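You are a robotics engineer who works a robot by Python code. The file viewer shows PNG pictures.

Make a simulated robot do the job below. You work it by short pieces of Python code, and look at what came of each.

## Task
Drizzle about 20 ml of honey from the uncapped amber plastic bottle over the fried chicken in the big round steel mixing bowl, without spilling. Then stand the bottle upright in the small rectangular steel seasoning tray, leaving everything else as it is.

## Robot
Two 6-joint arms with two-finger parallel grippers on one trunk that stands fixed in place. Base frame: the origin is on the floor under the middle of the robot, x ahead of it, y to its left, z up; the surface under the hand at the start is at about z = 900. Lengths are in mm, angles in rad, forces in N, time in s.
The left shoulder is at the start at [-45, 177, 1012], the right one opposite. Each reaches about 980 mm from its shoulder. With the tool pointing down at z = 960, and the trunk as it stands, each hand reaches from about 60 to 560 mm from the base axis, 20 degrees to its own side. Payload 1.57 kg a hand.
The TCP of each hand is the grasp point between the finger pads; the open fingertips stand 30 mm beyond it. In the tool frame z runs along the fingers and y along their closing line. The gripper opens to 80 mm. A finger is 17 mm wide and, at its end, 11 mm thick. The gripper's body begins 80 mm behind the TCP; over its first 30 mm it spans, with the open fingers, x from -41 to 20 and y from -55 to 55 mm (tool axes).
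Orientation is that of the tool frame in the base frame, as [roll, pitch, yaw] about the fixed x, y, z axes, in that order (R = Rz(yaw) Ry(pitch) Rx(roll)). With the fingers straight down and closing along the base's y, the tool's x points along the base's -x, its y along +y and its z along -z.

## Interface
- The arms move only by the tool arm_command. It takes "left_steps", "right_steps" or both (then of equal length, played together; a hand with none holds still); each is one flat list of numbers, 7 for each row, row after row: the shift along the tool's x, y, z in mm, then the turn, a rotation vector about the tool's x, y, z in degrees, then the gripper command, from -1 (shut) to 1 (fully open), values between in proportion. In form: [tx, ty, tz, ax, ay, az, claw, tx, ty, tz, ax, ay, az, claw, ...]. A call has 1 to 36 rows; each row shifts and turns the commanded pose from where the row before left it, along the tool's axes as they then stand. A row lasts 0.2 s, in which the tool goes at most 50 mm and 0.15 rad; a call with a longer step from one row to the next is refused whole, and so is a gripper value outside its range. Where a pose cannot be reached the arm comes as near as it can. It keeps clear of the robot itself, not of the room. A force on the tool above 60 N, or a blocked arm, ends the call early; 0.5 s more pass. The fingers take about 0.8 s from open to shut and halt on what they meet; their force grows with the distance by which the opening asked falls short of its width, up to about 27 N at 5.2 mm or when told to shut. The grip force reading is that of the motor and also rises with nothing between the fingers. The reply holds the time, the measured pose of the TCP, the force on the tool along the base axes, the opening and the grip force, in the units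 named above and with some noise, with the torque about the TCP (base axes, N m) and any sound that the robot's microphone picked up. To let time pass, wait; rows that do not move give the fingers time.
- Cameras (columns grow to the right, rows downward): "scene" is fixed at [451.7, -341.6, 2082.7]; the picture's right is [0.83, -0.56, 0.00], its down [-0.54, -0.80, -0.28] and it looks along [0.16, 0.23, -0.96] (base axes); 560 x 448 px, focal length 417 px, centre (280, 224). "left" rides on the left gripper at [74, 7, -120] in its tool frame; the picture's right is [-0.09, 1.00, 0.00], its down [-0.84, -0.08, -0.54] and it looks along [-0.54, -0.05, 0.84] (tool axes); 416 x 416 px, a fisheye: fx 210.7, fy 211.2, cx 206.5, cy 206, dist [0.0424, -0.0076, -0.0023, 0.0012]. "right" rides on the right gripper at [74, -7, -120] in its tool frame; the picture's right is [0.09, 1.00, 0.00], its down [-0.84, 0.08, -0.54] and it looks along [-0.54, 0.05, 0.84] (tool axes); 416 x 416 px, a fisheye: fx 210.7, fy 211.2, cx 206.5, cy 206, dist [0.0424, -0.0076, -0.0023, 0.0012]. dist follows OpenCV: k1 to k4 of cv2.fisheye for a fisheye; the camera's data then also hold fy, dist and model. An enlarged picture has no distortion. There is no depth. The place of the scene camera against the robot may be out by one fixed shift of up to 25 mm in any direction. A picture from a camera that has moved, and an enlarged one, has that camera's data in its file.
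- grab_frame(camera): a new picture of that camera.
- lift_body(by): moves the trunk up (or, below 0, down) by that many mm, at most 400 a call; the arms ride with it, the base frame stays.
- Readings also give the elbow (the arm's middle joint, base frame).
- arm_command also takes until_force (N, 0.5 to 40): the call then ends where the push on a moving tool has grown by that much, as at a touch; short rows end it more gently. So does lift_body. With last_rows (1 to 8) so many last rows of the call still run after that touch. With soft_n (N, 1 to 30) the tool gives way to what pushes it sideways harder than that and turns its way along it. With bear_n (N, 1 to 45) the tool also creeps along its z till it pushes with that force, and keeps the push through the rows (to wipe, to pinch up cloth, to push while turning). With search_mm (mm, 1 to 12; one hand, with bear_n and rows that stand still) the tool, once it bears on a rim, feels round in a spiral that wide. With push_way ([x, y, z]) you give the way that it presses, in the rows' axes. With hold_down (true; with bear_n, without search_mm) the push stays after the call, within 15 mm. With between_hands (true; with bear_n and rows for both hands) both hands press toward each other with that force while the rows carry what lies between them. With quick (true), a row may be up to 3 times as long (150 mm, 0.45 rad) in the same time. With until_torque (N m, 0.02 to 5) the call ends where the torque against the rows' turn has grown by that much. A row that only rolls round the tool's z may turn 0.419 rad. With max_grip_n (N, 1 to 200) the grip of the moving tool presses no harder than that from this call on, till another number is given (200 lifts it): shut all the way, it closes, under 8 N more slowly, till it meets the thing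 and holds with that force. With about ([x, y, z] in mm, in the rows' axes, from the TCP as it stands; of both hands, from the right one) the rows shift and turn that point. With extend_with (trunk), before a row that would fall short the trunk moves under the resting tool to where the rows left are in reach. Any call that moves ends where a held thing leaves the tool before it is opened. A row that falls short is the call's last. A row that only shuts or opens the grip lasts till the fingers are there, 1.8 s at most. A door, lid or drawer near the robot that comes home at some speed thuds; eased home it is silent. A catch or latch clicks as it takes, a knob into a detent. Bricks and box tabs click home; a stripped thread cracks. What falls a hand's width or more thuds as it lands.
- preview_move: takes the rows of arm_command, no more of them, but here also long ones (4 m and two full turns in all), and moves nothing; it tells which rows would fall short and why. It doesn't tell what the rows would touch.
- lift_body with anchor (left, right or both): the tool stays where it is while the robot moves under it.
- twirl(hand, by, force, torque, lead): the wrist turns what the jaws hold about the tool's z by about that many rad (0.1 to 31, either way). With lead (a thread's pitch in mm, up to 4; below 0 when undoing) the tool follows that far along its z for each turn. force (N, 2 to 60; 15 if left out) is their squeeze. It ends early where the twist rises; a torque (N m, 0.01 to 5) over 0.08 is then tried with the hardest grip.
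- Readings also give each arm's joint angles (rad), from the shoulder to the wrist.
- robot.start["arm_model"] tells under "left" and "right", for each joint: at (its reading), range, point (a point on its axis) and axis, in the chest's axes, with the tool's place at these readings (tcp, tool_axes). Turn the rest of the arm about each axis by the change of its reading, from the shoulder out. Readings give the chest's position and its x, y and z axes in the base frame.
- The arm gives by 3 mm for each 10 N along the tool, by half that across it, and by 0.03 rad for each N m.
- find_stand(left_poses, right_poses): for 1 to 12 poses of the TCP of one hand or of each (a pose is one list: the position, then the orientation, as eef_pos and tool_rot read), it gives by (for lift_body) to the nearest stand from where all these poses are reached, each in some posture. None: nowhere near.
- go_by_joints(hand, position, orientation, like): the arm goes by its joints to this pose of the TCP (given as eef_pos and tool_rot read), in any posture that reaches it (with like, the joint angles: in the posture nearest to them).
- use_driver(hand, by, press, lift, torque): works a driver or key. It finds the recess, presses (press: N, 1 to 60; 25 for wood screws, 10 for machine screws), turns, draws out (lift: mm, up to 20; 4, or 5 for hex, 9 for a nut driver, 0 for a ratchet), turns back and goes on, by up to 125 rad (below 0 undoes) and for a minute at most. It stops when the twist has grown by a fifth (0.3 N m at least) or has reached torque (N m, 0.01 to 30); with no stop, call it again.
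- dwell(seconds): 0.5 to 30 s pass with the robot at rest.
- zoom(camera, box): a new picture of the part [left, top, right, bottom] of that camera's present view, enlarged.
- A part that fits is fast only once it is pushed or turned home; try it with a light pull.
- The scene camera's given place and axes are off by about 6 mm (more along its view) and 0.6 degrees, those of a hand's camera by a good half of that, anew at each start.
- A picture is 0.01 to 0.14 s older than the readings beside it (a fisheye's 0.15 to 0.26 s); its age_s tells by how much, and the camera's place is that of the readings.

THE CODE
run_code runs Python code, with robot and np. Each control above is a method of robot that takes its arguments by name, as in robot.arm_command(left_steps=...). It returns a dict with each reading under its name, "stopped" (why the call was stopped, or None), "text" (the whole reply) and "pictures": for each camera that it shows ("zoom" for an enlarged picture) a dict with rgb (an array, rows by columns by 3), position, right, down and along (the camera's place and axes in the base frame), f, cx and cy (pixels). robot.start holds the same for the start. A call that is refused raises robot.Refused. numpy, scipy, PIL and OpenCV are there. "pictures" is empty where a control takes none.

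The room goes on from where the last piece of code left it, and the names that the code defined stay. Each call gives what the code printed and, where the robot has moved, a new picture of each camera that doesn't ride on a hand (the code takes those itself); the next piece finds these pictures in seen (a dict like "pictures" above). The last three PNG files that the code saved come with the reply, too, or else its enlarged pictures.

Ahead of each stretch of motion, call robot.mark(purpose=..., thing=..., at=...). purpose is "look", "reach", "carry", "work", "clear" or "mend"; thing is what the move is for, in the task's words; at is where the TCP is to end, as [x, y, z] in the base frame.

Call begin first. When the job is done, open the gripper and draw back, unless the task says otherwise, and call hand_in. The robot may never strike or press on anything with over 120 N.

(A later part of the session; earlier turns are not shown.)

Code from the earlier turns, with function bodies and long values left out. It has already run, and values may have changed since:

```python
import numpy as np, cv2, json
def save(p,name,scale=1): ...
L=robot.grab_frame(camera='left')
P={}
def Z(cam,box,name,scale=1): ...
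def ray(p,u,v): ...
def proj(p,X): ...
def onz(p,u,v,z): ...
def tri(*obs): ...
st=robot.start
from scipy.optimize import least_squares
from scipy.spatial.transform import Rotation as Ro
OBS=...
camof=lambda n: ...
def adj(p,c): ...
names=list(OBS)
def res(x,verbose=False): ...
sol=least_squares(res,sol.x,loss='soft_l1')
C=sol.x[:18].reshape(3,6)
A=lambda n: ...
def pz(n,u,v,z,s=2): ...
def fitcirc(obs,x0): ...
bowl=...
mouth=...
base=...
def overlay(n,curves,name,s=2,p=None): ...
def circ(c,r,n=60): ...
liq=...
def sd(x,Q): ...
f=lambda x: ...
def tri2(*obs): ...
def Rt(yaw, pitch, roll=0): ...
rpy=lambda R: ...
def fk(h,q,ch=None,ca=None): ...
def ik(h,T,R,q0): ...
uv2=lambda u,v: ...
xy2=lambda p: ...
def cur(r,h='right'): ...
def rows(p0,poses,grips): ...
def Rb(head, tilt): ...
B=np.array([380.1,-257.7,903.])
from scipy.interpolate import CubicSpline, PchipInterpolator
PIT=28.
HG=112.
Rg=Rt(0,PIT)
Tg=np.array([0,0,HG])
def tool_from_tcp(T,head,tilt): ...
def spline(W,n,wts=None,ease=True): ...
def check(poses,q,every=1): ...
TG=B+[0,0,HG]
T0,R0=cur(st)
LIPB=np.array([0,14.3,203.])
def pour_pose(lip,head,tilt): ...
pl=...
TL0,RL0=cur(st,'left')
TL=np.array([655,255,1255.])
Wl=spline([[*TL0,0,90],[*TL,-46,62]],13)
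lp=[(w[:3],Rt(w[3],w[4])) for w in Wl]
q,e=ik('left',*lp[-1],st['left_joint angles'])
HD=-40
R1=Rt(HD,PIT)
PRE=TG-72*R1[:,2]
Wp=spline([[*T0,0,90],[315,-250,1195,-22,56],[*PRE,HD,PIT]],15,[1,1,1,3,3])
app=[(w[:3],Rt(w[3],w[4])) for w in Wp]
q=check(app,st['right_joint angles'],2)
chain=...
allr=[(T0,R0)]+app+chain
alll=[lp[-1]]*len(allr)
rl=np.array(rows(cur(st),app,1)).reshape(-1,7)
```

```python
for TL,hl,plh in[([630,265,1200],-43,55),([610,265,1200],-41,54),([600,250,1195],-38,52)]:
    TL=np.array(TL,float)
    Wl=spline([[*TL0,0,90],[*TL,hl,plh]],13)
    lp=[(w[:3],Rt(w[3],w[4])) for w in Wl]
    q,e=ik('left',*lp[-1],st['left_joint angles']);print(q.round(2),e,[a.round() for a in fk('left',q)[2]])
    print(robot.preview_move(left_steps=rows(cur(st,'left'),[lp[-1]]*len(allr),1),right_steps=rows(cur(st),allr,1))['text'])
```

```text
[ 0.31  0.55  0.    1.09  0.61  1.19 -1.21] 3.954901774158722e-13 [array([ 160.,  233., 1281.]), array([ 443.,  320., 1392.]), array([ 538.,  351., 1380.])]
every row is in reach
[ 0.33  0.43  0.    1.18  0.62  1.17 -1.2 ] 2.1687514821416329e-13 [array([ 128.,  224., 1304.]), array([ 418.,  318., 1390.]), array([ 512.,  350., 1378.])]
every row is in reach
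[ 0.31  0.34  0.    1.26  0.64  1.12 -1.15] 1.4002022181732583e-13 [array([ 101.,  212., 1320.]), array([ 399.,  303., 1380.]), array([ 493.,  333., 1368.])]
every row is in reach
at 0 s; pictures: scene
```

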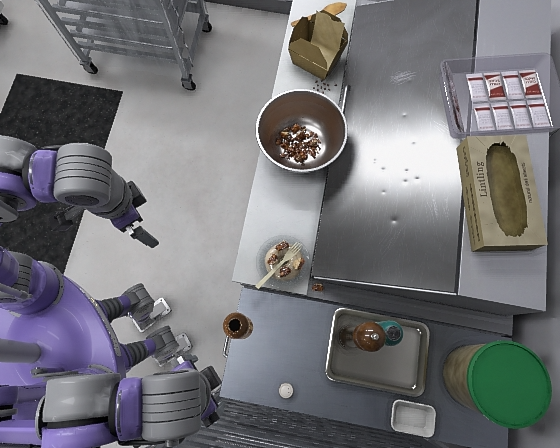

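```python
TL=np.array([630,265,1200.])
Wl=spline([[*TL0,0,90],[*TL,-43,55]],13)
lp=[(w[:3],Rt(w[3],w[4])) for w in Wl]
robot.mark(purpose='look',thing='fried chicken in the mixing bowl',at=TL.tolist())
r=robot.arm_command(left_steps=rows(cur(st,'left'),lp,1));print(r['text'])
if r['stopped'] is None:
    robot.mark(purpose='reach',thing='amber honey bottle',at=TG.tolist())
    r=robot.arm_command(right_steps=rows(cur(r),app,1));print(r['text'])
print(r['pictures'].keys())
P['l1']=robot.grab_frame(camera='left')['pictures']['left'];P['r1']=robot.grab_frame(camera='right')['pictures']['right']
save(P['l1'],'l.png',2);save(P['r1'],'r.png',2)
```

```text
time_s: 3.1
left_eef_pos: [629.9, 264.5, 1199.8]
left_tool_rot: [-3.141, 0.608, 2.392]
left_contact_force: [0.2, -0.1, -0.8]
left_ft_torque: [0.0, 0.01, 0.02]
left_grip_width: 79.9
left_gripper_force: 0.0
left_joint angles: [0.314, 0.548, 0.0, 1.094, 0.607, 1.189, -1.21]
left_elbow: [162.5, 233.4, 1282.5]
right_eef_pos: [299.0, -332.4, 1317.8]
right_tool_rot: [3.14, -0.001, -3.14]
right_contact_force: [0.4, 0.2, -0.3]
right_ft_torque: [0.03, 0.02, 0.01]
right_grip_width: 80.1
right_gripper_force: 0.0
right_joint angles: [0.51, -0.028, 0.0, 0.799, 0.061, 1.463, -0.513]
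right_elbow: [-11.7, -170.7, 1354.0]
left joints allow a turn about the tool's z of: [1.745, -4.189]
trunk travel left (down, up): [-293.0, 35.0]
chest position: [-75.3, 0.5, 1015.5]
chest axes: [[0.9923, 0.0, -0.1236], [0.0, 1.0, 0.0001], [0.1236, -0.0001, 0.9923]]
time_s: 6.6
left_eef_pos: [629.8, 264.5, 1199.9]
left_tool_rot: [3.139, 0.608, 2.394]
left_contact_force: [-0.1, 0.6, 0.2]
left_ft_torque: [-0.03, -0.01, -0.02]
left_grip_width: 79.9
left_gripper_force: 0.0
left_joint angles: [0.314, 0.548, 0.0, 1.094, 0.606, 1.189, -1.21]
left_elbow: [162.5, 233.4, 1282.5]
right_eef_pos: [332.8, -216.5, 1048.2]
right_tool_rot: [3.141, 1.084, 2.444]
right_contact_force: [0.3, -0.2, 0.9]
right_ft_torque: [0.0, 0.02, 0.01]
right_grip_width: 80.1
right_gripper_force: 0.1
right_joint angles: [-0.382, -0.482, 0.0, 2.021, -1.126, 1.087, 1.44]
right_elbow: [-153.3, -236.7, 1331.7]
right joints allow a turn about the tool's z of: [1.571, -4.363]
trunk travel left (down, up): [-293.0, 35.0]
chest position: [-75.4, 0.6, 1015.5]
chest axes: [[0.9923, 0.0, -0.1235], [0.0, 1.0, 0.0001], [0.1235, 0.0, 0.9923]]
dict_keys([])
at 7 s; pictures: scene, l.png, r.png
```

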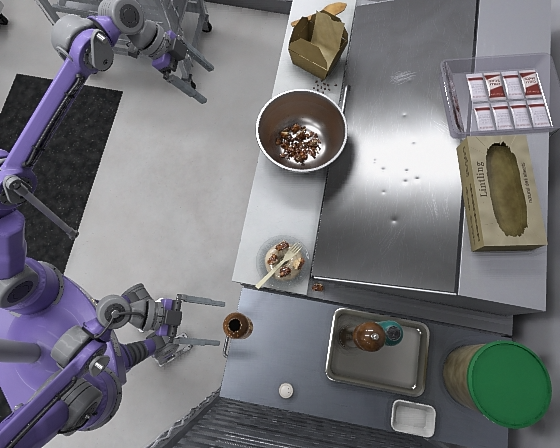

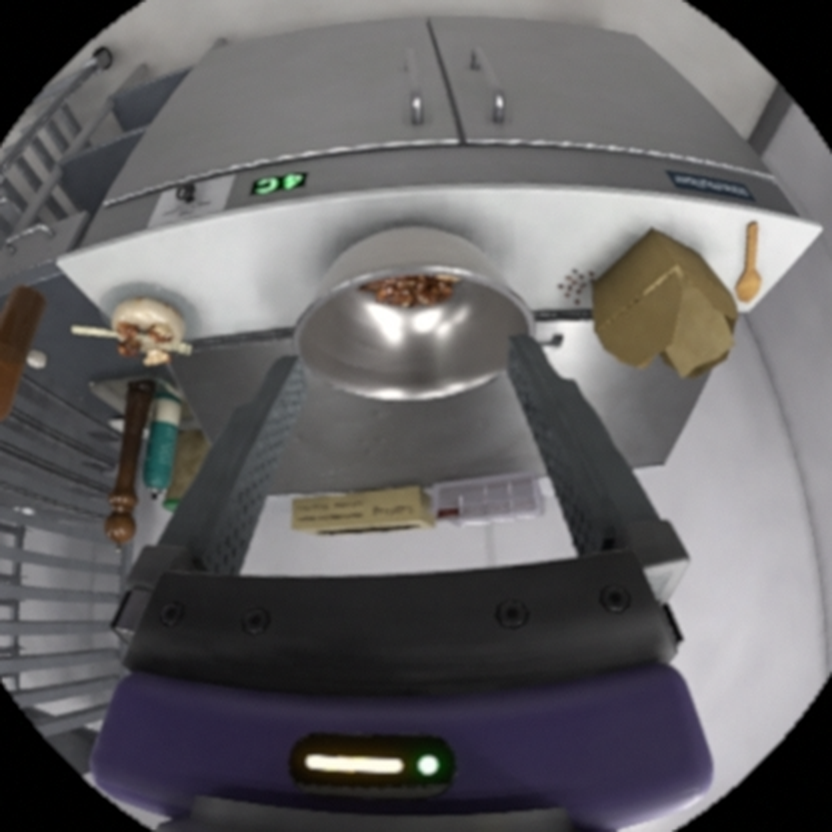

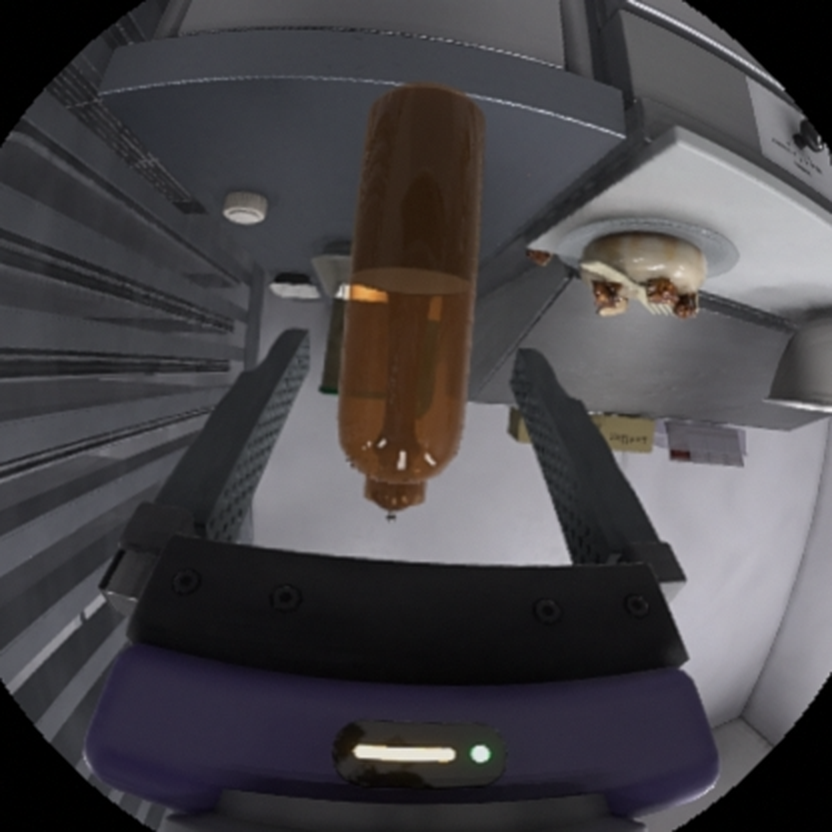

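```python
rpre=r
def adjh(p,h):
    # carry the fitted mount error along with the camera
    i=1 if h=='left' else 2;p0=P['l0' if h=='left' else 'r0']
    M0=np.c_[p0['right'],p0['down'],p0['along']];M=np.c_[p['right'],p['down'],p['along']];G=M@M0.T
    return adj(p,np.r_[G@C[i,:3],G@C[i,3:]])
def A(n):
    c=camof(n)
    return adj(P[n],C[0]) if c==0 else adjh(P[n],'left' if c==1 else 'right')
Z('right',[150,165,250,265],'zr1_top',2)
Z('right',[160,95,250,185],'zr1_mid',2)
Z('right',[160,30,260,130],'zr1_bot',2)
```

```text
zr1_top (416, 416, 3) {'position': array([ 220.1, -131.6, 1039.7]), 'right': array([ 0.6078,  0.7899, -0.082 ]), 'down': array([-0.0168,  0.116 ,  0.9931]), 'along': array([ 0.794 , -0.6022,  0.0837]), 'f': 841.4, 'cx': 235.9, 'cy': 169.2, 'age_s': 0.217}
zr1_mid (416, 416, 3) {'position': array([ 220.1, -131.6, 1039.7]), 'right': array([ 0.6078,  0.7899, -0.082 ]), 'down': array([-0.0168,  0.116 ,  0.9931]), 'along': array([ 0.794 , -0.6022,  0.0837]), 'f': 862.2, 'cx': 214.7, 'cy': 501.5, 'age_s': 0.217}
zr1_bot (416, 416, 3) {'position': array([ 220.1, -131.6, 1039.7]), 'right': array([ 0.6078,  0.7899, -0.082 ]), 'down': array([-0.0168,  0.116 ,  0.9931]), 'along': array([ 0.794 , -0.6022,  0.0837]), 'f': 583.4, 'cx': 194.6, 'cy': 634.0, 'age_s': 0.217}
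at 7 s; pictures: zr1_top.png, zr1_mid.png, zr1_bot.png
```

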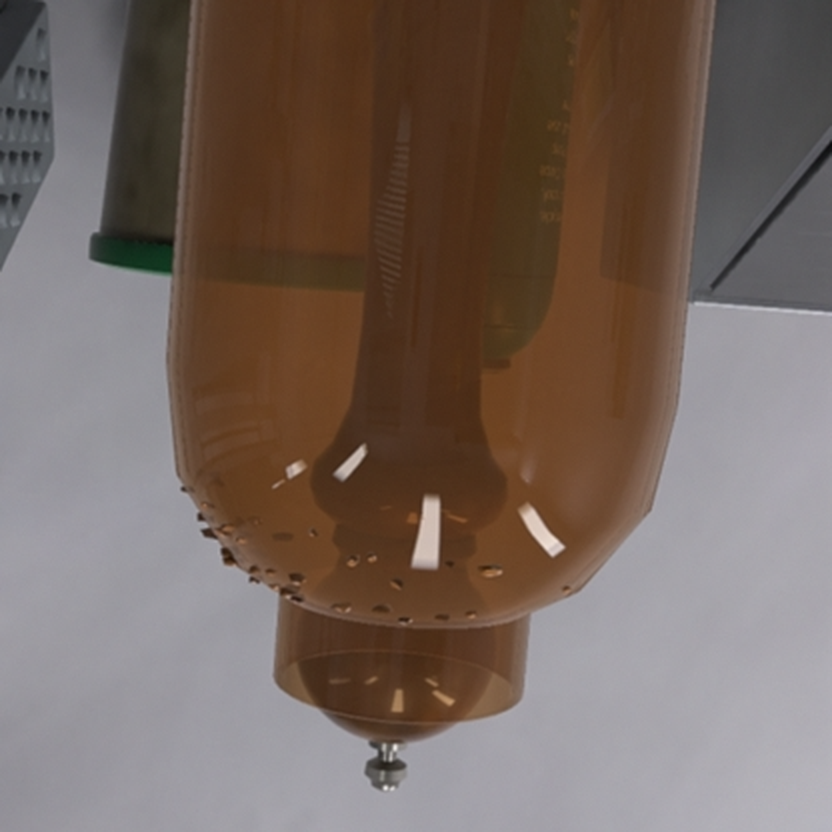

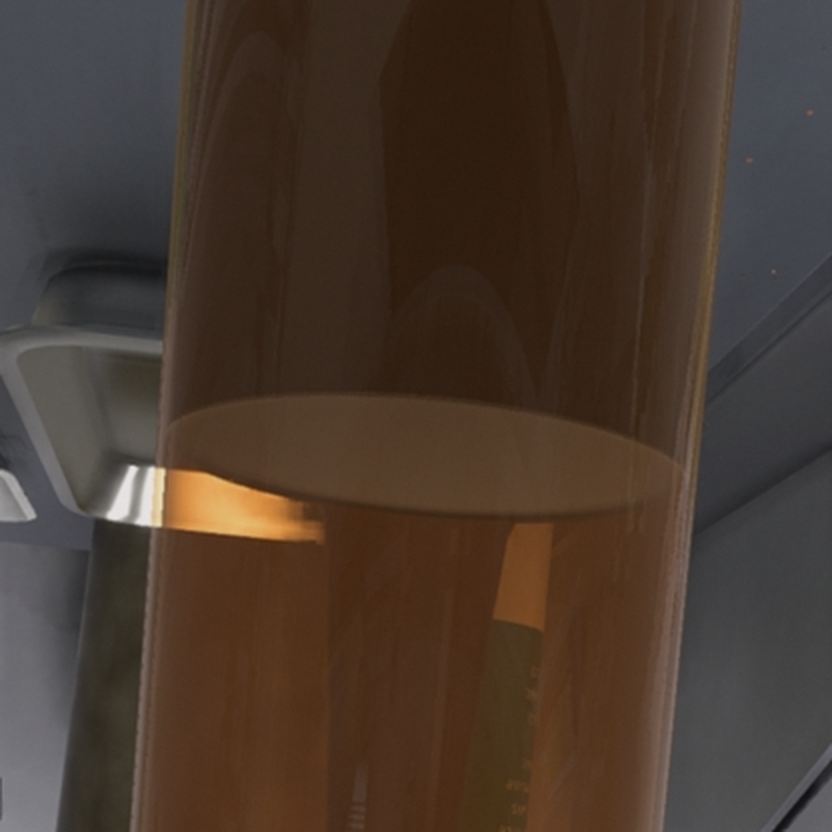

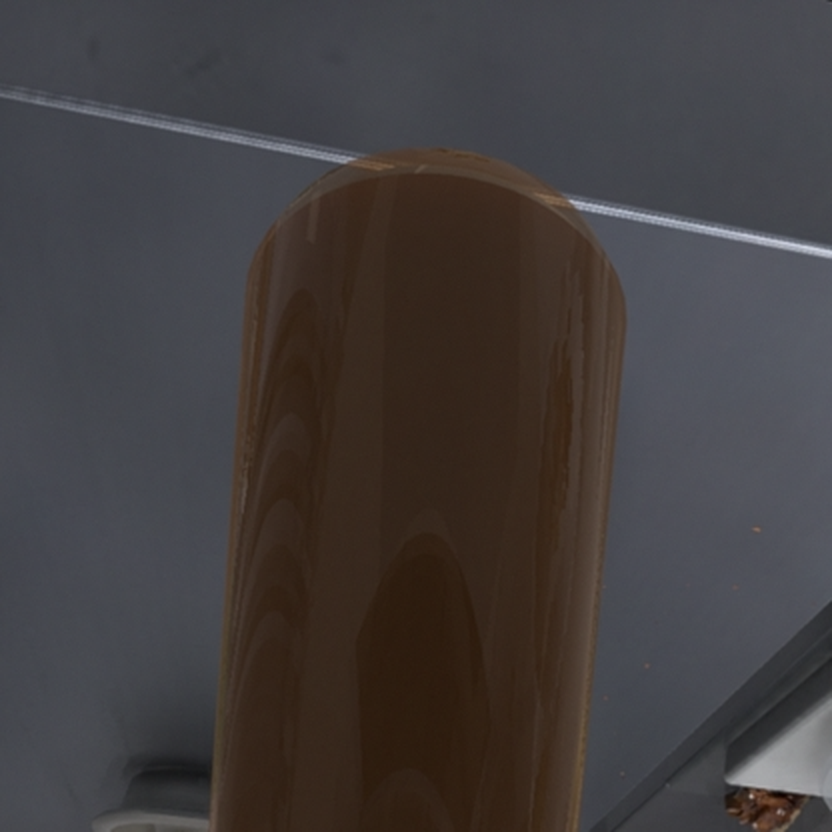

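```python
def sil(n,u,v,c):
    o,d=ray(A(n),(u+.5)/2-.5,(v+.5)/2-.5);t=((c[:2]-o[:2])@d[:2])/(d[:2]@d[:2]);X=o+t*d
    w=X[:2]-c[:2];return round(float(np.sign(d[0]*w[1]-d[1]*w[0])*np.linalg.norm(w)),2),round(float(X[2]),1)
for n,pts in[('zr1_top',[(191,0),(717,0),(166,355),(680,398),(177,473),(651,512),(220,560),(580,590),(279,597),(529,622),(273,680),(523,700)]),('zr1_mid',[(188,0),(742,0),(160,425),(698,478),(131,830),(663,830)]),('zr1_bot',[(247,283),(627,318),(210,830),(584,830)])]:
    print(n,[sil(n,u,v,B) for u,v in pts])
liq1=[('zr1_mid',*p) for p in[(166,434),(230,404),(350,395),(430,398),(560,416),(650,446),(684,478),(640,507),(500,518),(420,513),(300,497),(205,470)]]
print(fitcirc(liq1,[380,-257,1002,30]));print(fitcirc(liq1+liq,[380,-257,1002,30]))
lip1=[('zr1_top',*p) for p in[(273,682),(400,722),(523,698),(400,650),(460,720),(330,712)]]
print(fitcirc(lip1,[380,-257,1105,15]))
for u,v in[(440,149),(435,172)]:
    o,d=ray(A('zr1_bot'),u/2,v/2)
    for rr in(31,29.8):
        b=(o[:2]-B[:2])@d[:2];a=d[:2]@d[:2];c=(o[:2]-B[:2])@(o[:2]-B[:2])-rr**2;t=(-b-np.sqrt(b*b-a*c))/a;print(rr,(o+t*d).round(1))
Tc,Rc=cur(rpre);print(Rc.T@(TG-Tc))
```

```text
zr1_top [(-32.96, 1020.4), (28.92, 1015.1), (-33.01, 1062.0), (29.07, 1062.2), (-30.76, 1076.1), (26.92, 1076.3), (-24.92, 1086.6), (19.25, 1087.0), (-17.49, 1091.0), (13.39, 1091.7), (-17.45, 1101.4), (13.5, 1101.5)]
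zr1_mid [(-32.87, 949.1), (28.74, 943.0), (-32.71, 994.7), (28.95, 995.0), (-32.8, 1040.1), (28.81, 1034.9)]
zr1_bot [(-32.91, 902.4), (28.75, 901.2), (-32.76, 987.1), (29.76, 981.5)]
(array([ 219.8, -131.7, 1039.9,    0. ]), array([0., 0., 0., 0., 0., 0., 0., 0., 0., 0., 0., 0.]))
(array([ 381.4, -260. ,  994.8,   29.9]), array([ 1.5,  0.2, -0.1,  0.1,  0.2, -0.7, -1.1, -1.4, -1.1, -1. ,  0.9,
        1.9,  1.6,  0.6,  0.1, -1.2,  0.4, -0.3,  2.1, -2. , -0.9, -3.9,
        4.1]))
(array([ 219.8, -131.7, 1039.9,    0. ]), array([ 0.,  0.,  0.,  0., -0.,  0.]))
31 [ 353.9 -241.1  900.6]
29.8 [ 354.9 -241.9  899.6]
31 [ 353.7 -241.5  903.5]
29.8 [ 354.6 -242.2  902.6]
[ 4.95927351e-03 -1.23303969e+00  7.09609018e+01]
at 7 s; pictures: none, as the robot has not moved
```

```python
OBS['speck1'].append(('zr1_bot',757,529));OBS['speck2'].append(('zr1_bot',735,588));OBS['speck3'].append(('zr1_bot',647,666))
OBS['knob'].append(('zr1_top',386,772))
OBS['ccornerL'].append(('r1',626,136));OBS['ccornerR'].append(('r1',101,92))
X0=sol.x[18:].copy()
TR0,RR0=cur(st)
def res(x,verbose=False):
    global C
    C=x[:18].reshape(3,6);X=x[18:].reshape(-1,3);r=[]
    for n,Xi in zip(names,X):
        for pn,u,v in OBS[n]:
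            e=(proj(A(pn),Xi)[0]-((np.array([u,v])+.5)/2-.5))
            r+=list(e/(1.0 if pn[0:3]!='zr1' else 2))
            if verbose and np.abs(e).max()>1.5: print(n,pn,e.round(1))
    r+=list(C[0,:3]/15)+list(C[0,3:]/0.008)
    for i in(1,2): r+=list(C[i,:3]/2.5)+list(C[i,3:]/0.005)
    zs=[X[names.index(n),2] for n in('speck','speck1','speck2','speck3','ccornerL','ccornerR','cfar')]
    r+=list((np.array(zs)-np.mean(zs))/0.7)
    e=proj(A('zs_lh'),np.array(st['left_eef_pos'])+[0,-48,-30])[0]-np.array([705,655])/2
    r+=list(e/6)
    # fingertips' inner corners must lie symmetric about the tool's y=0
    pts=[]
    for pn,u,v in[('zr_pl',479,98),('zr_t',634,125)]:
        o,d=ray(A(pn),(u+.5)/2-.5,(v+.5)/2-.5);o=RR0.T@(o-TR0);d=RR0.T@d;pts.append(o+d*(30-o[2])/d[2])
    r+=[(pts[0][1]+pts[1][1])/1.0,(pts[0][0]-pts[1][0])/1.0]
    if verbose: print('tips',np.round(pts,1))
    return np.array(r)
res(sol.x,True)
sol=least_squares(res,sol.x,loss='soft_l1');res(sol.x,True);print(C.round(4))
for n,Xi in zip(names,sol.x[18:].reshape(-1,3)):print(n,Xi.round(1))
print('base',fitcirc(base,[380,-250,905,30])[0],'mouth',fitcirc(mouth,[380,-250,1100,15])[0],'liq',fitcirc(liq,[380,-250,1000,30])[0],'bowl',fitcirc(bowl,[750,60,1050,110])[0])
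for n,pts in[('zr1_top',[(166,355),(680,398),(273,680),(523,700)]),('zr1_mid',[(160,425),(698,478)]),('zr1_bot',[(247,283),(627,318)])]:
    print(n,[sil(n,u,v,B) for u,v in pts])
```

```text
board1 zs_pl [1.1 1.5]
speck1 zr1_bot [ 1.9 14.7]
speck2 zr1_bot [ 2.5 12.3]
speck3 zr1_bot [ 0.5 11.5]
ccornerL r1 [1.9 6.6]
ccornerR r1 [-1.3  5. ]
knob zr1_top [-0.5 10.2]
lidc zr_pl [-1.6  0. ]
tips [[  7.2  42.6  30. ]
 [  7.6 -40.2  30. ]]
board1 zs_pl [1.1 1.7]
knob zr1_top [0.7 1.6]
lidc zr_pl [-1.7  0. ]
tips [[  8.1  41.7  30. ]
 [  8.4 -41.6  30. ]]
[[-6.2314e+00 -2.9481e+00  1.5846e+00 -1.3400e-02  5.7000e-03 -7.5000e-03]
 [-2.7040e-01  4.8870e+00 -7.9530e-01  2.9000e-03  3.2000e-03 -1.2000e-03]
 [-1.6970e-01 -5.7700e-02  1.7922e+00 -9.1000e-03  4.1000e-03 -1.1000e-03]]
capdot [ 395.  -461.8  912.8]
capdot2 [ 382.2 -468.3  913.4]
fork [ 472.  -200.2  960.1]
tine1 [ 638.5 -158.   958.1]
tine4 [ 641.4 -177.1  959.4]
board1 [ 426.5 -138.7  902.7]
board2 [ 578.6 -288.3  905.5]
speck [ 456.4 -311.8  894.2]
speck1 [ 469.6 -240.7  894.1]
speck2 [ 490.8 -253.6  894. ]
speck3 [ 520.2 -291.2  894.1]
ccornerL [ 439.6 -168.4  894. ]
ccornerR [ 233.  -375.5  893.7]
cfar [ 768.4 -910.   893.9]
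knob [ 608.1 -449.3 1216.3]
lidc [ 617.2 -254.7  931. ]
base [ 379.3 -260.4  900.6   31.4] mouth [ 379.3 -261.1 1101.5   14.3] liq [ 378.8 -259.2  995.4   30. ] bowl [ 821.7   90.7 1021.3  130.1]
zr1_top [(-34.6, 1061.3), (27.88, 1061.5), (-18.9, 1100.8), (12.22, 1101.0)]
zr1_mid [(-34.42, 993.6), (27.78, 993.7)]
zr1_bot [(-34.8, 900.1), (27.6, 898.5)]
at 7 s; pictures: none, as the robot has not moved
```

```python
B=np.array([379.3,-260.5,895.])
TG=np.array([379.3,-260.5,1008.])
Tc,Rc=cur(rpre)
W=spline([Tc,TG],6)
ps=[(w,R1) for w in W]
robot.mark(purpose='reach',thing='amber honey bottle',at=TG.tolist())
r=robot.arm_command(right_steps=rows((Tc,Rc),ps,1)+[0,0,0,0,0,0,-1],max_grip_n=24);print(r['text'])
rg=r
P['r2']=robot.grab_frame(camera='right')['pictures']['right'];save(P['r2'],'r.png',2)
_=Z('right',[130,110,290,270],'zr2',2)
```

```text
time_s: 9.2
left_eef_pos: [630.0, 264.7, 1199.7]
left_tool_rot: [3.141, 0.608, 2.394]
left_contact_force: [0.7, -0.4, 0.5]
left_ft_torque: [-0.01, 0.0, 0.01]
left_grip_width: 79.9
left_gripper_force: 0.2
left_joint angles: [0.314, 0.548, 0.0, 1.094, 0.606, 1.189, -1.21]
left_elbow: [162.5, 233.4, 1282.5]
right_eef_pos: [379.4, -259.5, 1008.1]
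right_tool_rot: [-3.138, 1.082, 2.448]
right_contact_force: [1.4, -0.1, -0.7]
right_ft_torque: [-0.06, 0.06, 0.02]
right_grip_width: 61.0
right_gripper_force: 24.3
right_joint angles: [-0.155, -0.236, 0.0, 2.258, -1.056, 0.887, 1.312]
right_elbow: [-84.4, -189.7, 1352.4]
right joints allow a turn about the tool's z of: [1.571, -4.189]
trunk travel left (down, up): [-293.0, 35.0]
chest position: [-75.2, 0.7, 1015.5]
chest axes: [[0.9923, 0.0, -0.1237], [0.0, 1.0, -0.0001], [0.1237, 0.0001, 0.9923]]
zr2 (416, 416, 3) {'position': array([ 268.3, -175.2, 1000.3]), 'right': array([ 0.607 ,  0.7902, -0.0834]), 'down': array([-0.015 ,  0.1163,  0.9931]), 'along': array([ 0.7945, -0.6016,  0.0824]), 'f': 490.4, 'cx': 197.9, 'cy': 252.6, 'age_s': 0.214}
at 9 s; pictures: scene, r.png, zr2.png
```

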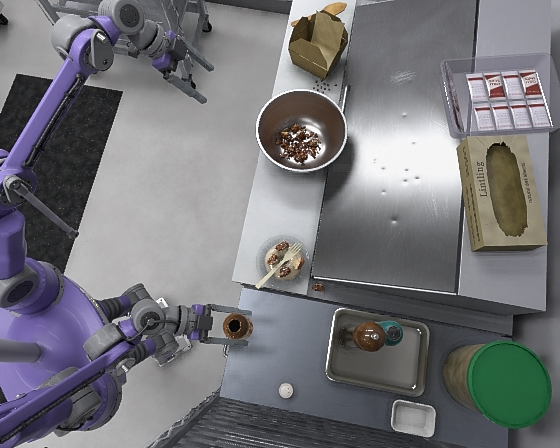

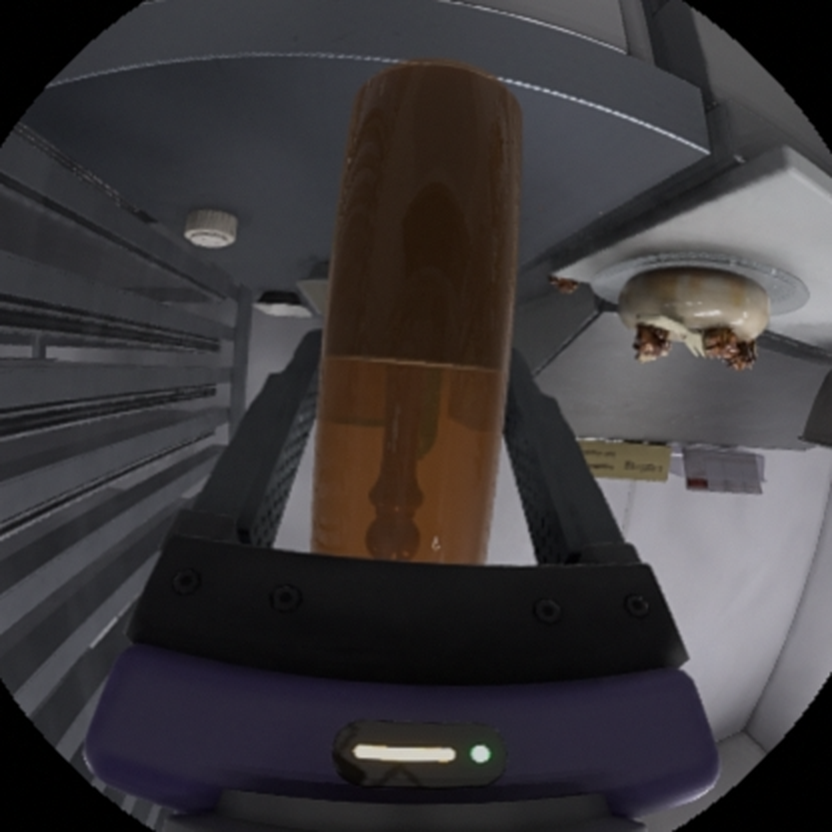

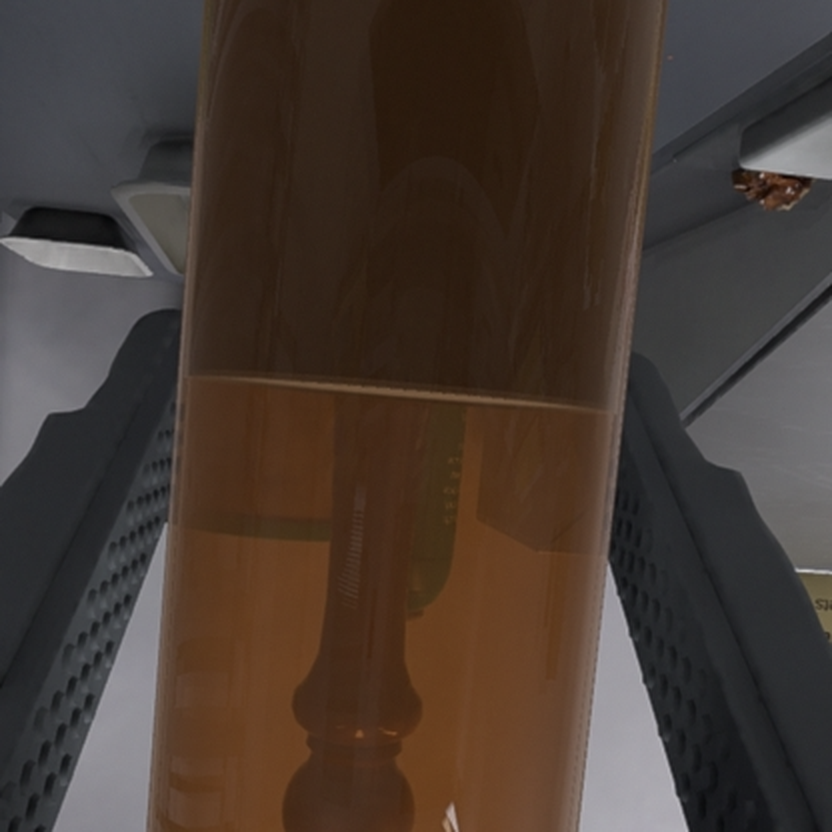

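```python
Z('right',[160,15,280,135],'zr2_bot',2)
Z('left',[140,105,275,205],'zl1_bowl',2)
Z('right',[140,150,270,215],'zr2_lev',2)
print([sil('zr2',u,v,B) for u,v in[(206,0),(666,0),(181,375),(626,412),(147,830),(579,830)]])
print([sil('zr2',u,v,B) for u,v in[(190,375),(614,412),(400,389)]])
for u,v in[(530,540),(355,520),(705,530),(515,385),(560,700)]: print(pz('zs_bowl',u,v,930).round())
```

```text
zr2_bot (416, 416, 3) {'position': array([ 268.3, -175.2, 1000.3]), 'right': array([ 0.607 ,  0.7902, -0.0834]), 'down': array([-0.015 ,  0.1163,  0.9931]), 'along': array([ 0.7945, -0.6016,  0.0824]), 'f': 447.1, 'cx': 165.0, 'cy': 571.6, 'age_s': 0.214}
zl1_bowl (416, 416, 3) {'position': array([ 539.8,  356.9, 1257.8]), 'right': array([0.7319, 0.6792, 0.0543]), 'down': array([ 0.2221, -0.3133,  0.9233]), 'along': array([ 0.6441, -0.6636, -0.3802]), 'f': 585.3, 'cx': 204.5, 'cy': 364.7, 'age_s': 0.19}
zr2_lev (416, 416, 3) {'position': array([ 268.3, -175.2, 1000.3]), 'right': array([ 0.607 ,  0.7902, -0.0834]), 'down': array([-0.015 ,  0.1163,  0.9931]), 'along': array([ 0.7945, -0.6016,  0.0824]), 'f': 641.3, 'cx': 212.9, 'cy': 283.2, 'age_s': 0.214}
[(-31.87, 946.8), (30.36, 941.5), (-31.76, 996.3), (30.77, 996.0), (-32.11, 1060.4), (30.33, 1055.3)]
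[(-30.56, 996.2), (29.17, 996.2), (-1.08, 995.3)]
[816.  92. 930.]
[765. 137. 930.]
[875.  57. 930.]
[850. 150. 930.]
[787.  30. 930.]
at 9 s; pictures: zr2_bot.png, zl1_bowl.png, zr2_lev.png
```

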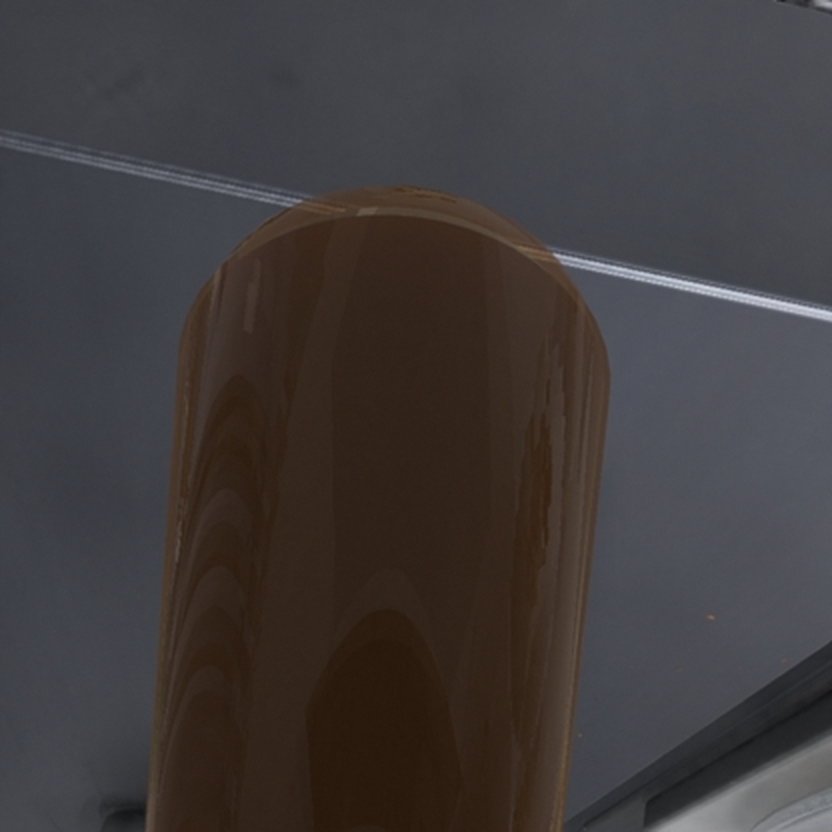

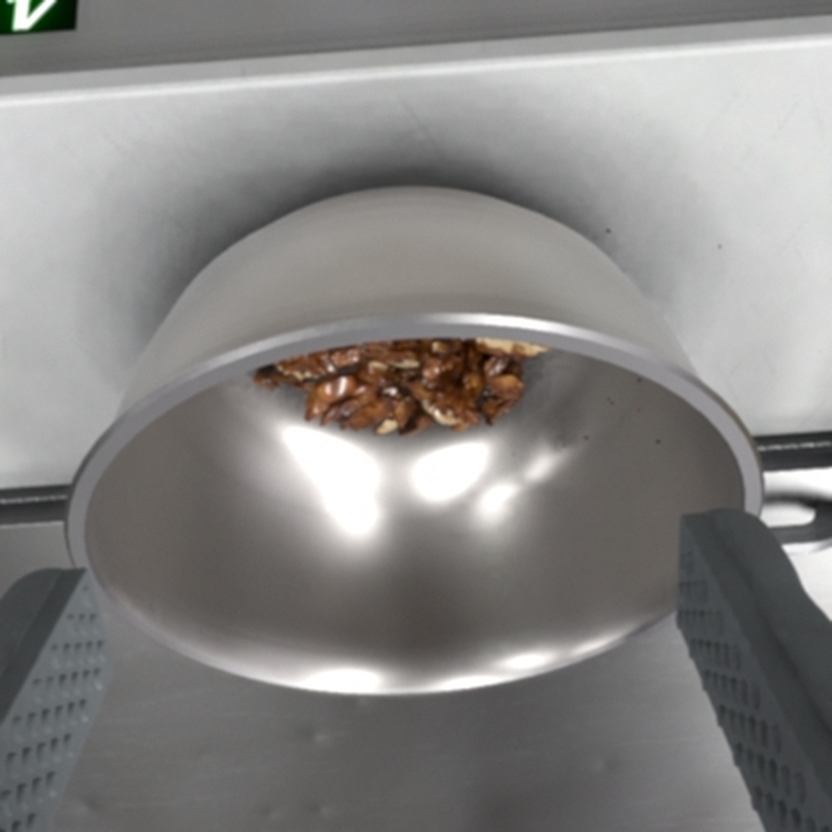

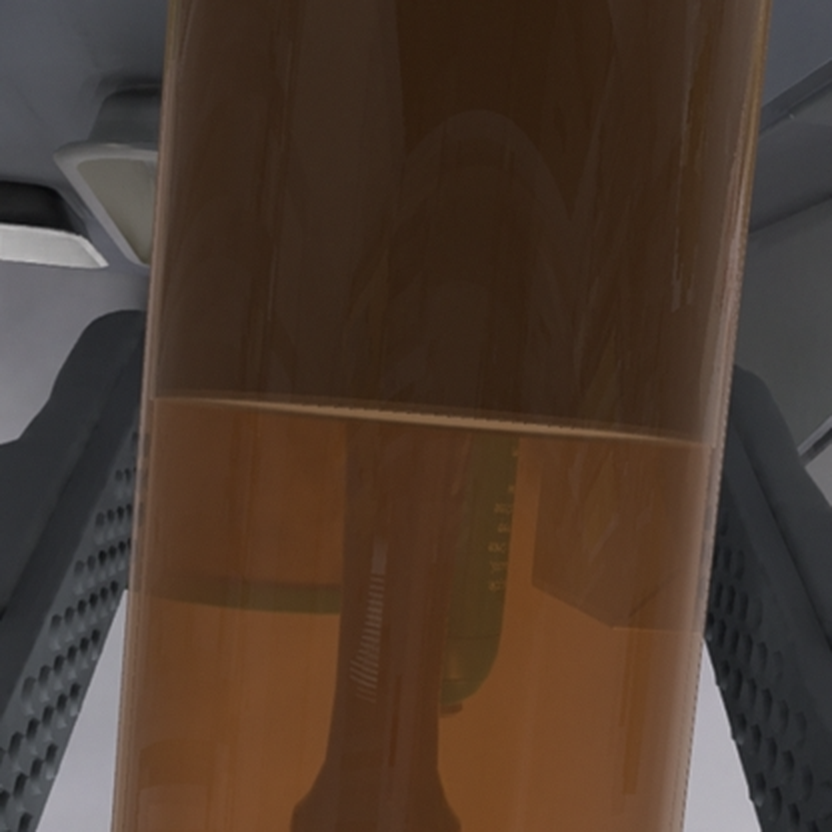

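```python
bowl2=bowl[:8]+[('zl1_bowl',*p) for p in[(66,525),(118,420),(250,345),(440,313),(620,338),(720,398),(762,480),(380,695),(200,662),(600,652)]]
print(fitcirc(bowl2,[815,90,1025,128]))
Tc,Rc=cur(rg)
HG=113.;Tg=np.array([0,0,HG]);LIPB=np.array([0,14.3,206.5])
# bottle's inner profile (height from its foot, radius)
prof=np.array([[3,0],[3.01,27.5],[7,29.9],[166.5,29.9],[181,27.7],[191.5,21],[196,14.3],[206.5,14.3]])
zz=np.arange(3.05,206.5,.1);rr=np.interp(zz,prof[:,0],prof[:,1])
def vol(tilt,h):
    # liquid under a level h (height over the foot's centre), bottle tilted
    t=np.radians(max(tilt,1e-3));d=np.clip((h-zz*np.cos(t))/np.sin(t)/rr,-1,1)
    return float((rr**2*(np.pi/2+np.arcsin(d)+d*np.sqrt(1-d*d))).sum()*.1/1000)
liph=lambda t:206.5*np.cos(np.radians(t))-14.3*np.sin(np.radians(t))
V0=vol(0,101.2);print('V0',V0)
from scipy.optimize import brentq
lev=lambda t,V:brentq(lambda h:vol(t,h)-V,-40,220)
for t in(70,76,78,80,81,82,83,84,85,86,87,88):print(t,round(vol(t,liph(t)),1),'head',round(lev(t,V0)-liph(t),1),round(lev(t,V0-20)-liph(t),1))
LIP=np.array([816,84,1105.]);HP=10
Tp,Rp=pour_pose(LIP,HP,70);print(Tp)
Wc=spline([[*Tc,HD,0],[392,-252,1075,-38,0],[520,-190,1138,-18,6],[680,-92,1150,0,30],[790,-28,1122,8,57],[*Tp,HP,70]],30,[1,1,1,2,3])
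car=[tool_from_tcp(w[:3],w[3],w[4]) for w in Wc]
q=check(car,rg['right_joint angles'],3)
rl=np.array(rows((Tc,Rc),car,-1)).reshape(-1,7);print(np.linalg.norm(rl[:,:3],axis=1).max(),np.linalg.norm(rl[:,3:6],axis=1).max())
print(robot.preview_move(right_steps=rows((Tc,Rc),car+[pour_pose(LIP,HP,90)],-1))['text'])
for w in Wc[15:]:
    Rr=Rb(w[3],w[4]);pts=np.array([w[:3]+Rr@np.array([31*np.cos(a),31*np.sin(a),z-HG]) for a in np.linspace(0,6.28,24) for z in range(0,200,10)])
    d=np.hypot(np.hypot(pts[:,0]-818,pts[:,1]-90)-128,pts[:,2]-1028).min();print(round(d),end=' ')
```

```text
(array([ 819.4,   88.8, 1023.9,  129. ]), array([ 0.1,  1.4,  0.6, -1.4,  1.9,  3.8, -0.4,  0.2,  1. ,  0.5,  0.2,
       -0.3, -0.4, -1.9, -2.2,  1.1, -0.8, -3.6]))
V0 274.9262392982472
70 434.7 head -22.5 -25.0
76 380.1 head -11.2 -13.2
78 349.9 head -7.4 -9.3
80 312.4 head -3.5 -5.4
81 292.2 head -1.6 -3.4
82 271.5 head 0.3 -1.5
83 250.3 head 2.2 0.4
84 229.0 head 4.1 2.3
85 207.6 head 6.0 4.2
86 186.4 head 7.8 6.1
87 165.5 head 9.7 8.0
88 144.9 head 11.6 9.8
[ 832.10624149   -7.34303455 1086.45872108]
0 [ 379. -259. 1011.] [-0.16 -0.25  0.    2.24 -1.06  0.89  1.31] 0.0 el [ -86. -189. 1352.] W [ 231. -135. 1114.] post 228
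3 [ 384. -256. 1050.] [-0.16 -0.35  0.    2.06 -1.05  0.88  1.31] 0.0 el [-121. -195. 1346.] W [ 234. -134. 1153.] post 228
6 [ 411. -243. 1096.] [-0.16 -0.38  0.    1.88 -1.03  0.82  1.25] 0.0 el [-130. -197. 1344.] W [ 252. -131. 1199.] post 228
9 [ 484. -208. 1130.] [-0.15 -0.24  0.    1.79 -0.94  0.67  1.03] 0.0 el [ -84. -189. 1353.] W [ 308. -126. 1233.] post 226
12 [ 555. -170. 1142.] [-0.17 -0.06  0.    1.76 -0.88  0.59  0.83] 0.0 el [ -24. -180. 1354.] W [ 370. -109. 1244.] post 230
15 [ 621. -128. 1148.] [-0.22  0.13  0.    1.73 -0.92  0.58  0.66] 0.0 el [  38. -167. 1345.] W [ 432.  -75. 1246.] post 238
18 [ 686.  -88. 1150.] [-0.27  0.32  0.    1.68 -1.02  0.59  0.53] 0.0 el [  99. -147. 1322.] W [ 491.  -37. 1238.] post 245
21 [ 748.  -52. 1138.] [-0.31  0.54  0.    1.65 -1.19  0.6   0.43] 0.0 el [ 157. -123. 1283.] W [ 548.    4. 1211.] post 251
24 [ 799.  -24. 1117.] [-0.33  0.75  0.    1.62 -1.36  0.62  0.34] 0.0 el [ 205. -100. 1234.] W [ 593.   36. 1170.] post 254
27 [ 827.  -10. 1092.] [-0.34  0.89  0.    1.62 -1.47  0.63  0.3 ] 0.0 el [ 231.  -87. 1194.] W [ 619.   52. 1131.] post 256
29 [ 832.   -7. 1086.] [-0.34  0.92  0.    1.62 -1.5   0.63  0.29] 0.0 el [ 236.  -85. 1185.] W [ 624.   54. 1122.] post 256
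31.270730429973725 5.303466818241294
every row is in reach
162 142 124 108 92 78 65 54 46 39 31 24 19 16 15
at 9 s; pictures: scene
```

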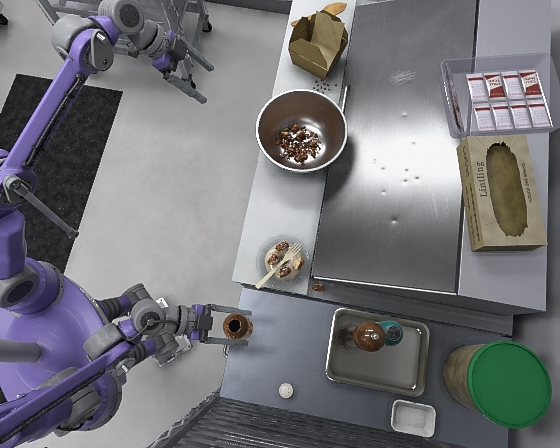

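```python
def pp(lipxy,tilt,z=1112.,head=HP):
    T,R_=pour_pose([lipxy[0],lipxy[1],0],head,tilt);T[2]=z;return T,R_
LXY=np.array([817,85.])
Tp,Rp=pp(LXY,73)
Wc=spline([[*Tc,HD,0],[392,-252,1075,-38,0],[520,-190,1138,-18,6],[680,-92,1152,0,30],[790,-28,1132,8,58],[*Tp,HP,73]],30,[1,1,1,2,3])
car=[tool_from_tcp(w[:3],w[3],w[4]) for w in Wc]
robot.mark(purpose='carry',thing='amber honey bottle, to over the mixing bowl',at=Tp.tolist())
r=robot.arm_command(right_steps=rows((Tc,Rc),car,-1));print(r['text'])
r3=r
P['r3']=robot.grab_frame(camera='right')['pictures']['right'];save(P['r3'],'r.png',2)
_=Z('left',[120,120,290,290],'zl3',2)
_=Z('scene',[210,80,360,230],'zs3',2)
```

```text
time_s: 15.5
left_eef_pos: [630.4, 264.5, 1199.6]
left_tool_rot: [-3.141, 0.606, 2.395]
left_contact_force: [-0.2, 0.5, 0.2]
left_ft_torque: [0.0, 0.02, 0.02]
left_grip_width: 79.9
left_gripper_force: 0.0
left_joint angles: [0.314, 0.548, 0.0, 1.094, 0.606, 1.189, -1.21]
left_elbow: [162.5, 233.4, 1282.5]
right_eef_pos: [833.4, -10.7, 1113.0]
right_tool_rot: [-1.709, 0.263, -1.908]
right_contact_force: [0.8, 0.3, -3.9]
right_ft_torque: [0.15, 0.03, -0.02]
right_grip_width: 61.0
right_gripper_force: 23.3
right_joint angles: [-0.34, 0.918, 0.0, 1.56, -1.545, 0.637, 0.281]
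right_elbow: [235.1, -85.3, 1185.2]
right joints allow a turn about the tool's z of: [2.618, -3.142]
trunk travel left (down, up): [-293.0, 35.0]
chest position: [-75.0, 0.6, 1015.5]
chest axes: [[0.9923, 0.0, -0.124], [0.0, 1.0, 0.0], [0.124, 0.0, 0.9923]]
zl3 (416, 416, 3) {'position': array([ 539.6,  356.7, 1258.4]), 'right': array([0.7322, 0.679 , 0.053 ]), 'down': array([ 0.2239, -0.3135,  0.9228]), 'along': array([ 0.6432, -0.6638, -0.3816]), 'f': 465.2, 'cx': 211.8, 'cy': 210.4, 'age_s': 0.193}
zs3 (448, 560, 3) {'position': array([ 451.7, -341.6, 2082.7]), 'right': array([ 0.8295, -0.5585,  0.    ]), 'down': array([-0.5362, -0.7963, -0.28  ]), 'along': array([ 0.1564,  0.2323, -0.96  ]), 'f': 1246.7, 'cx': 265.1, 'cy': 430.1, 'age_s': 0.085}
at 16 s; pictures: scene, r.png, zl3.png, zs3.png
```

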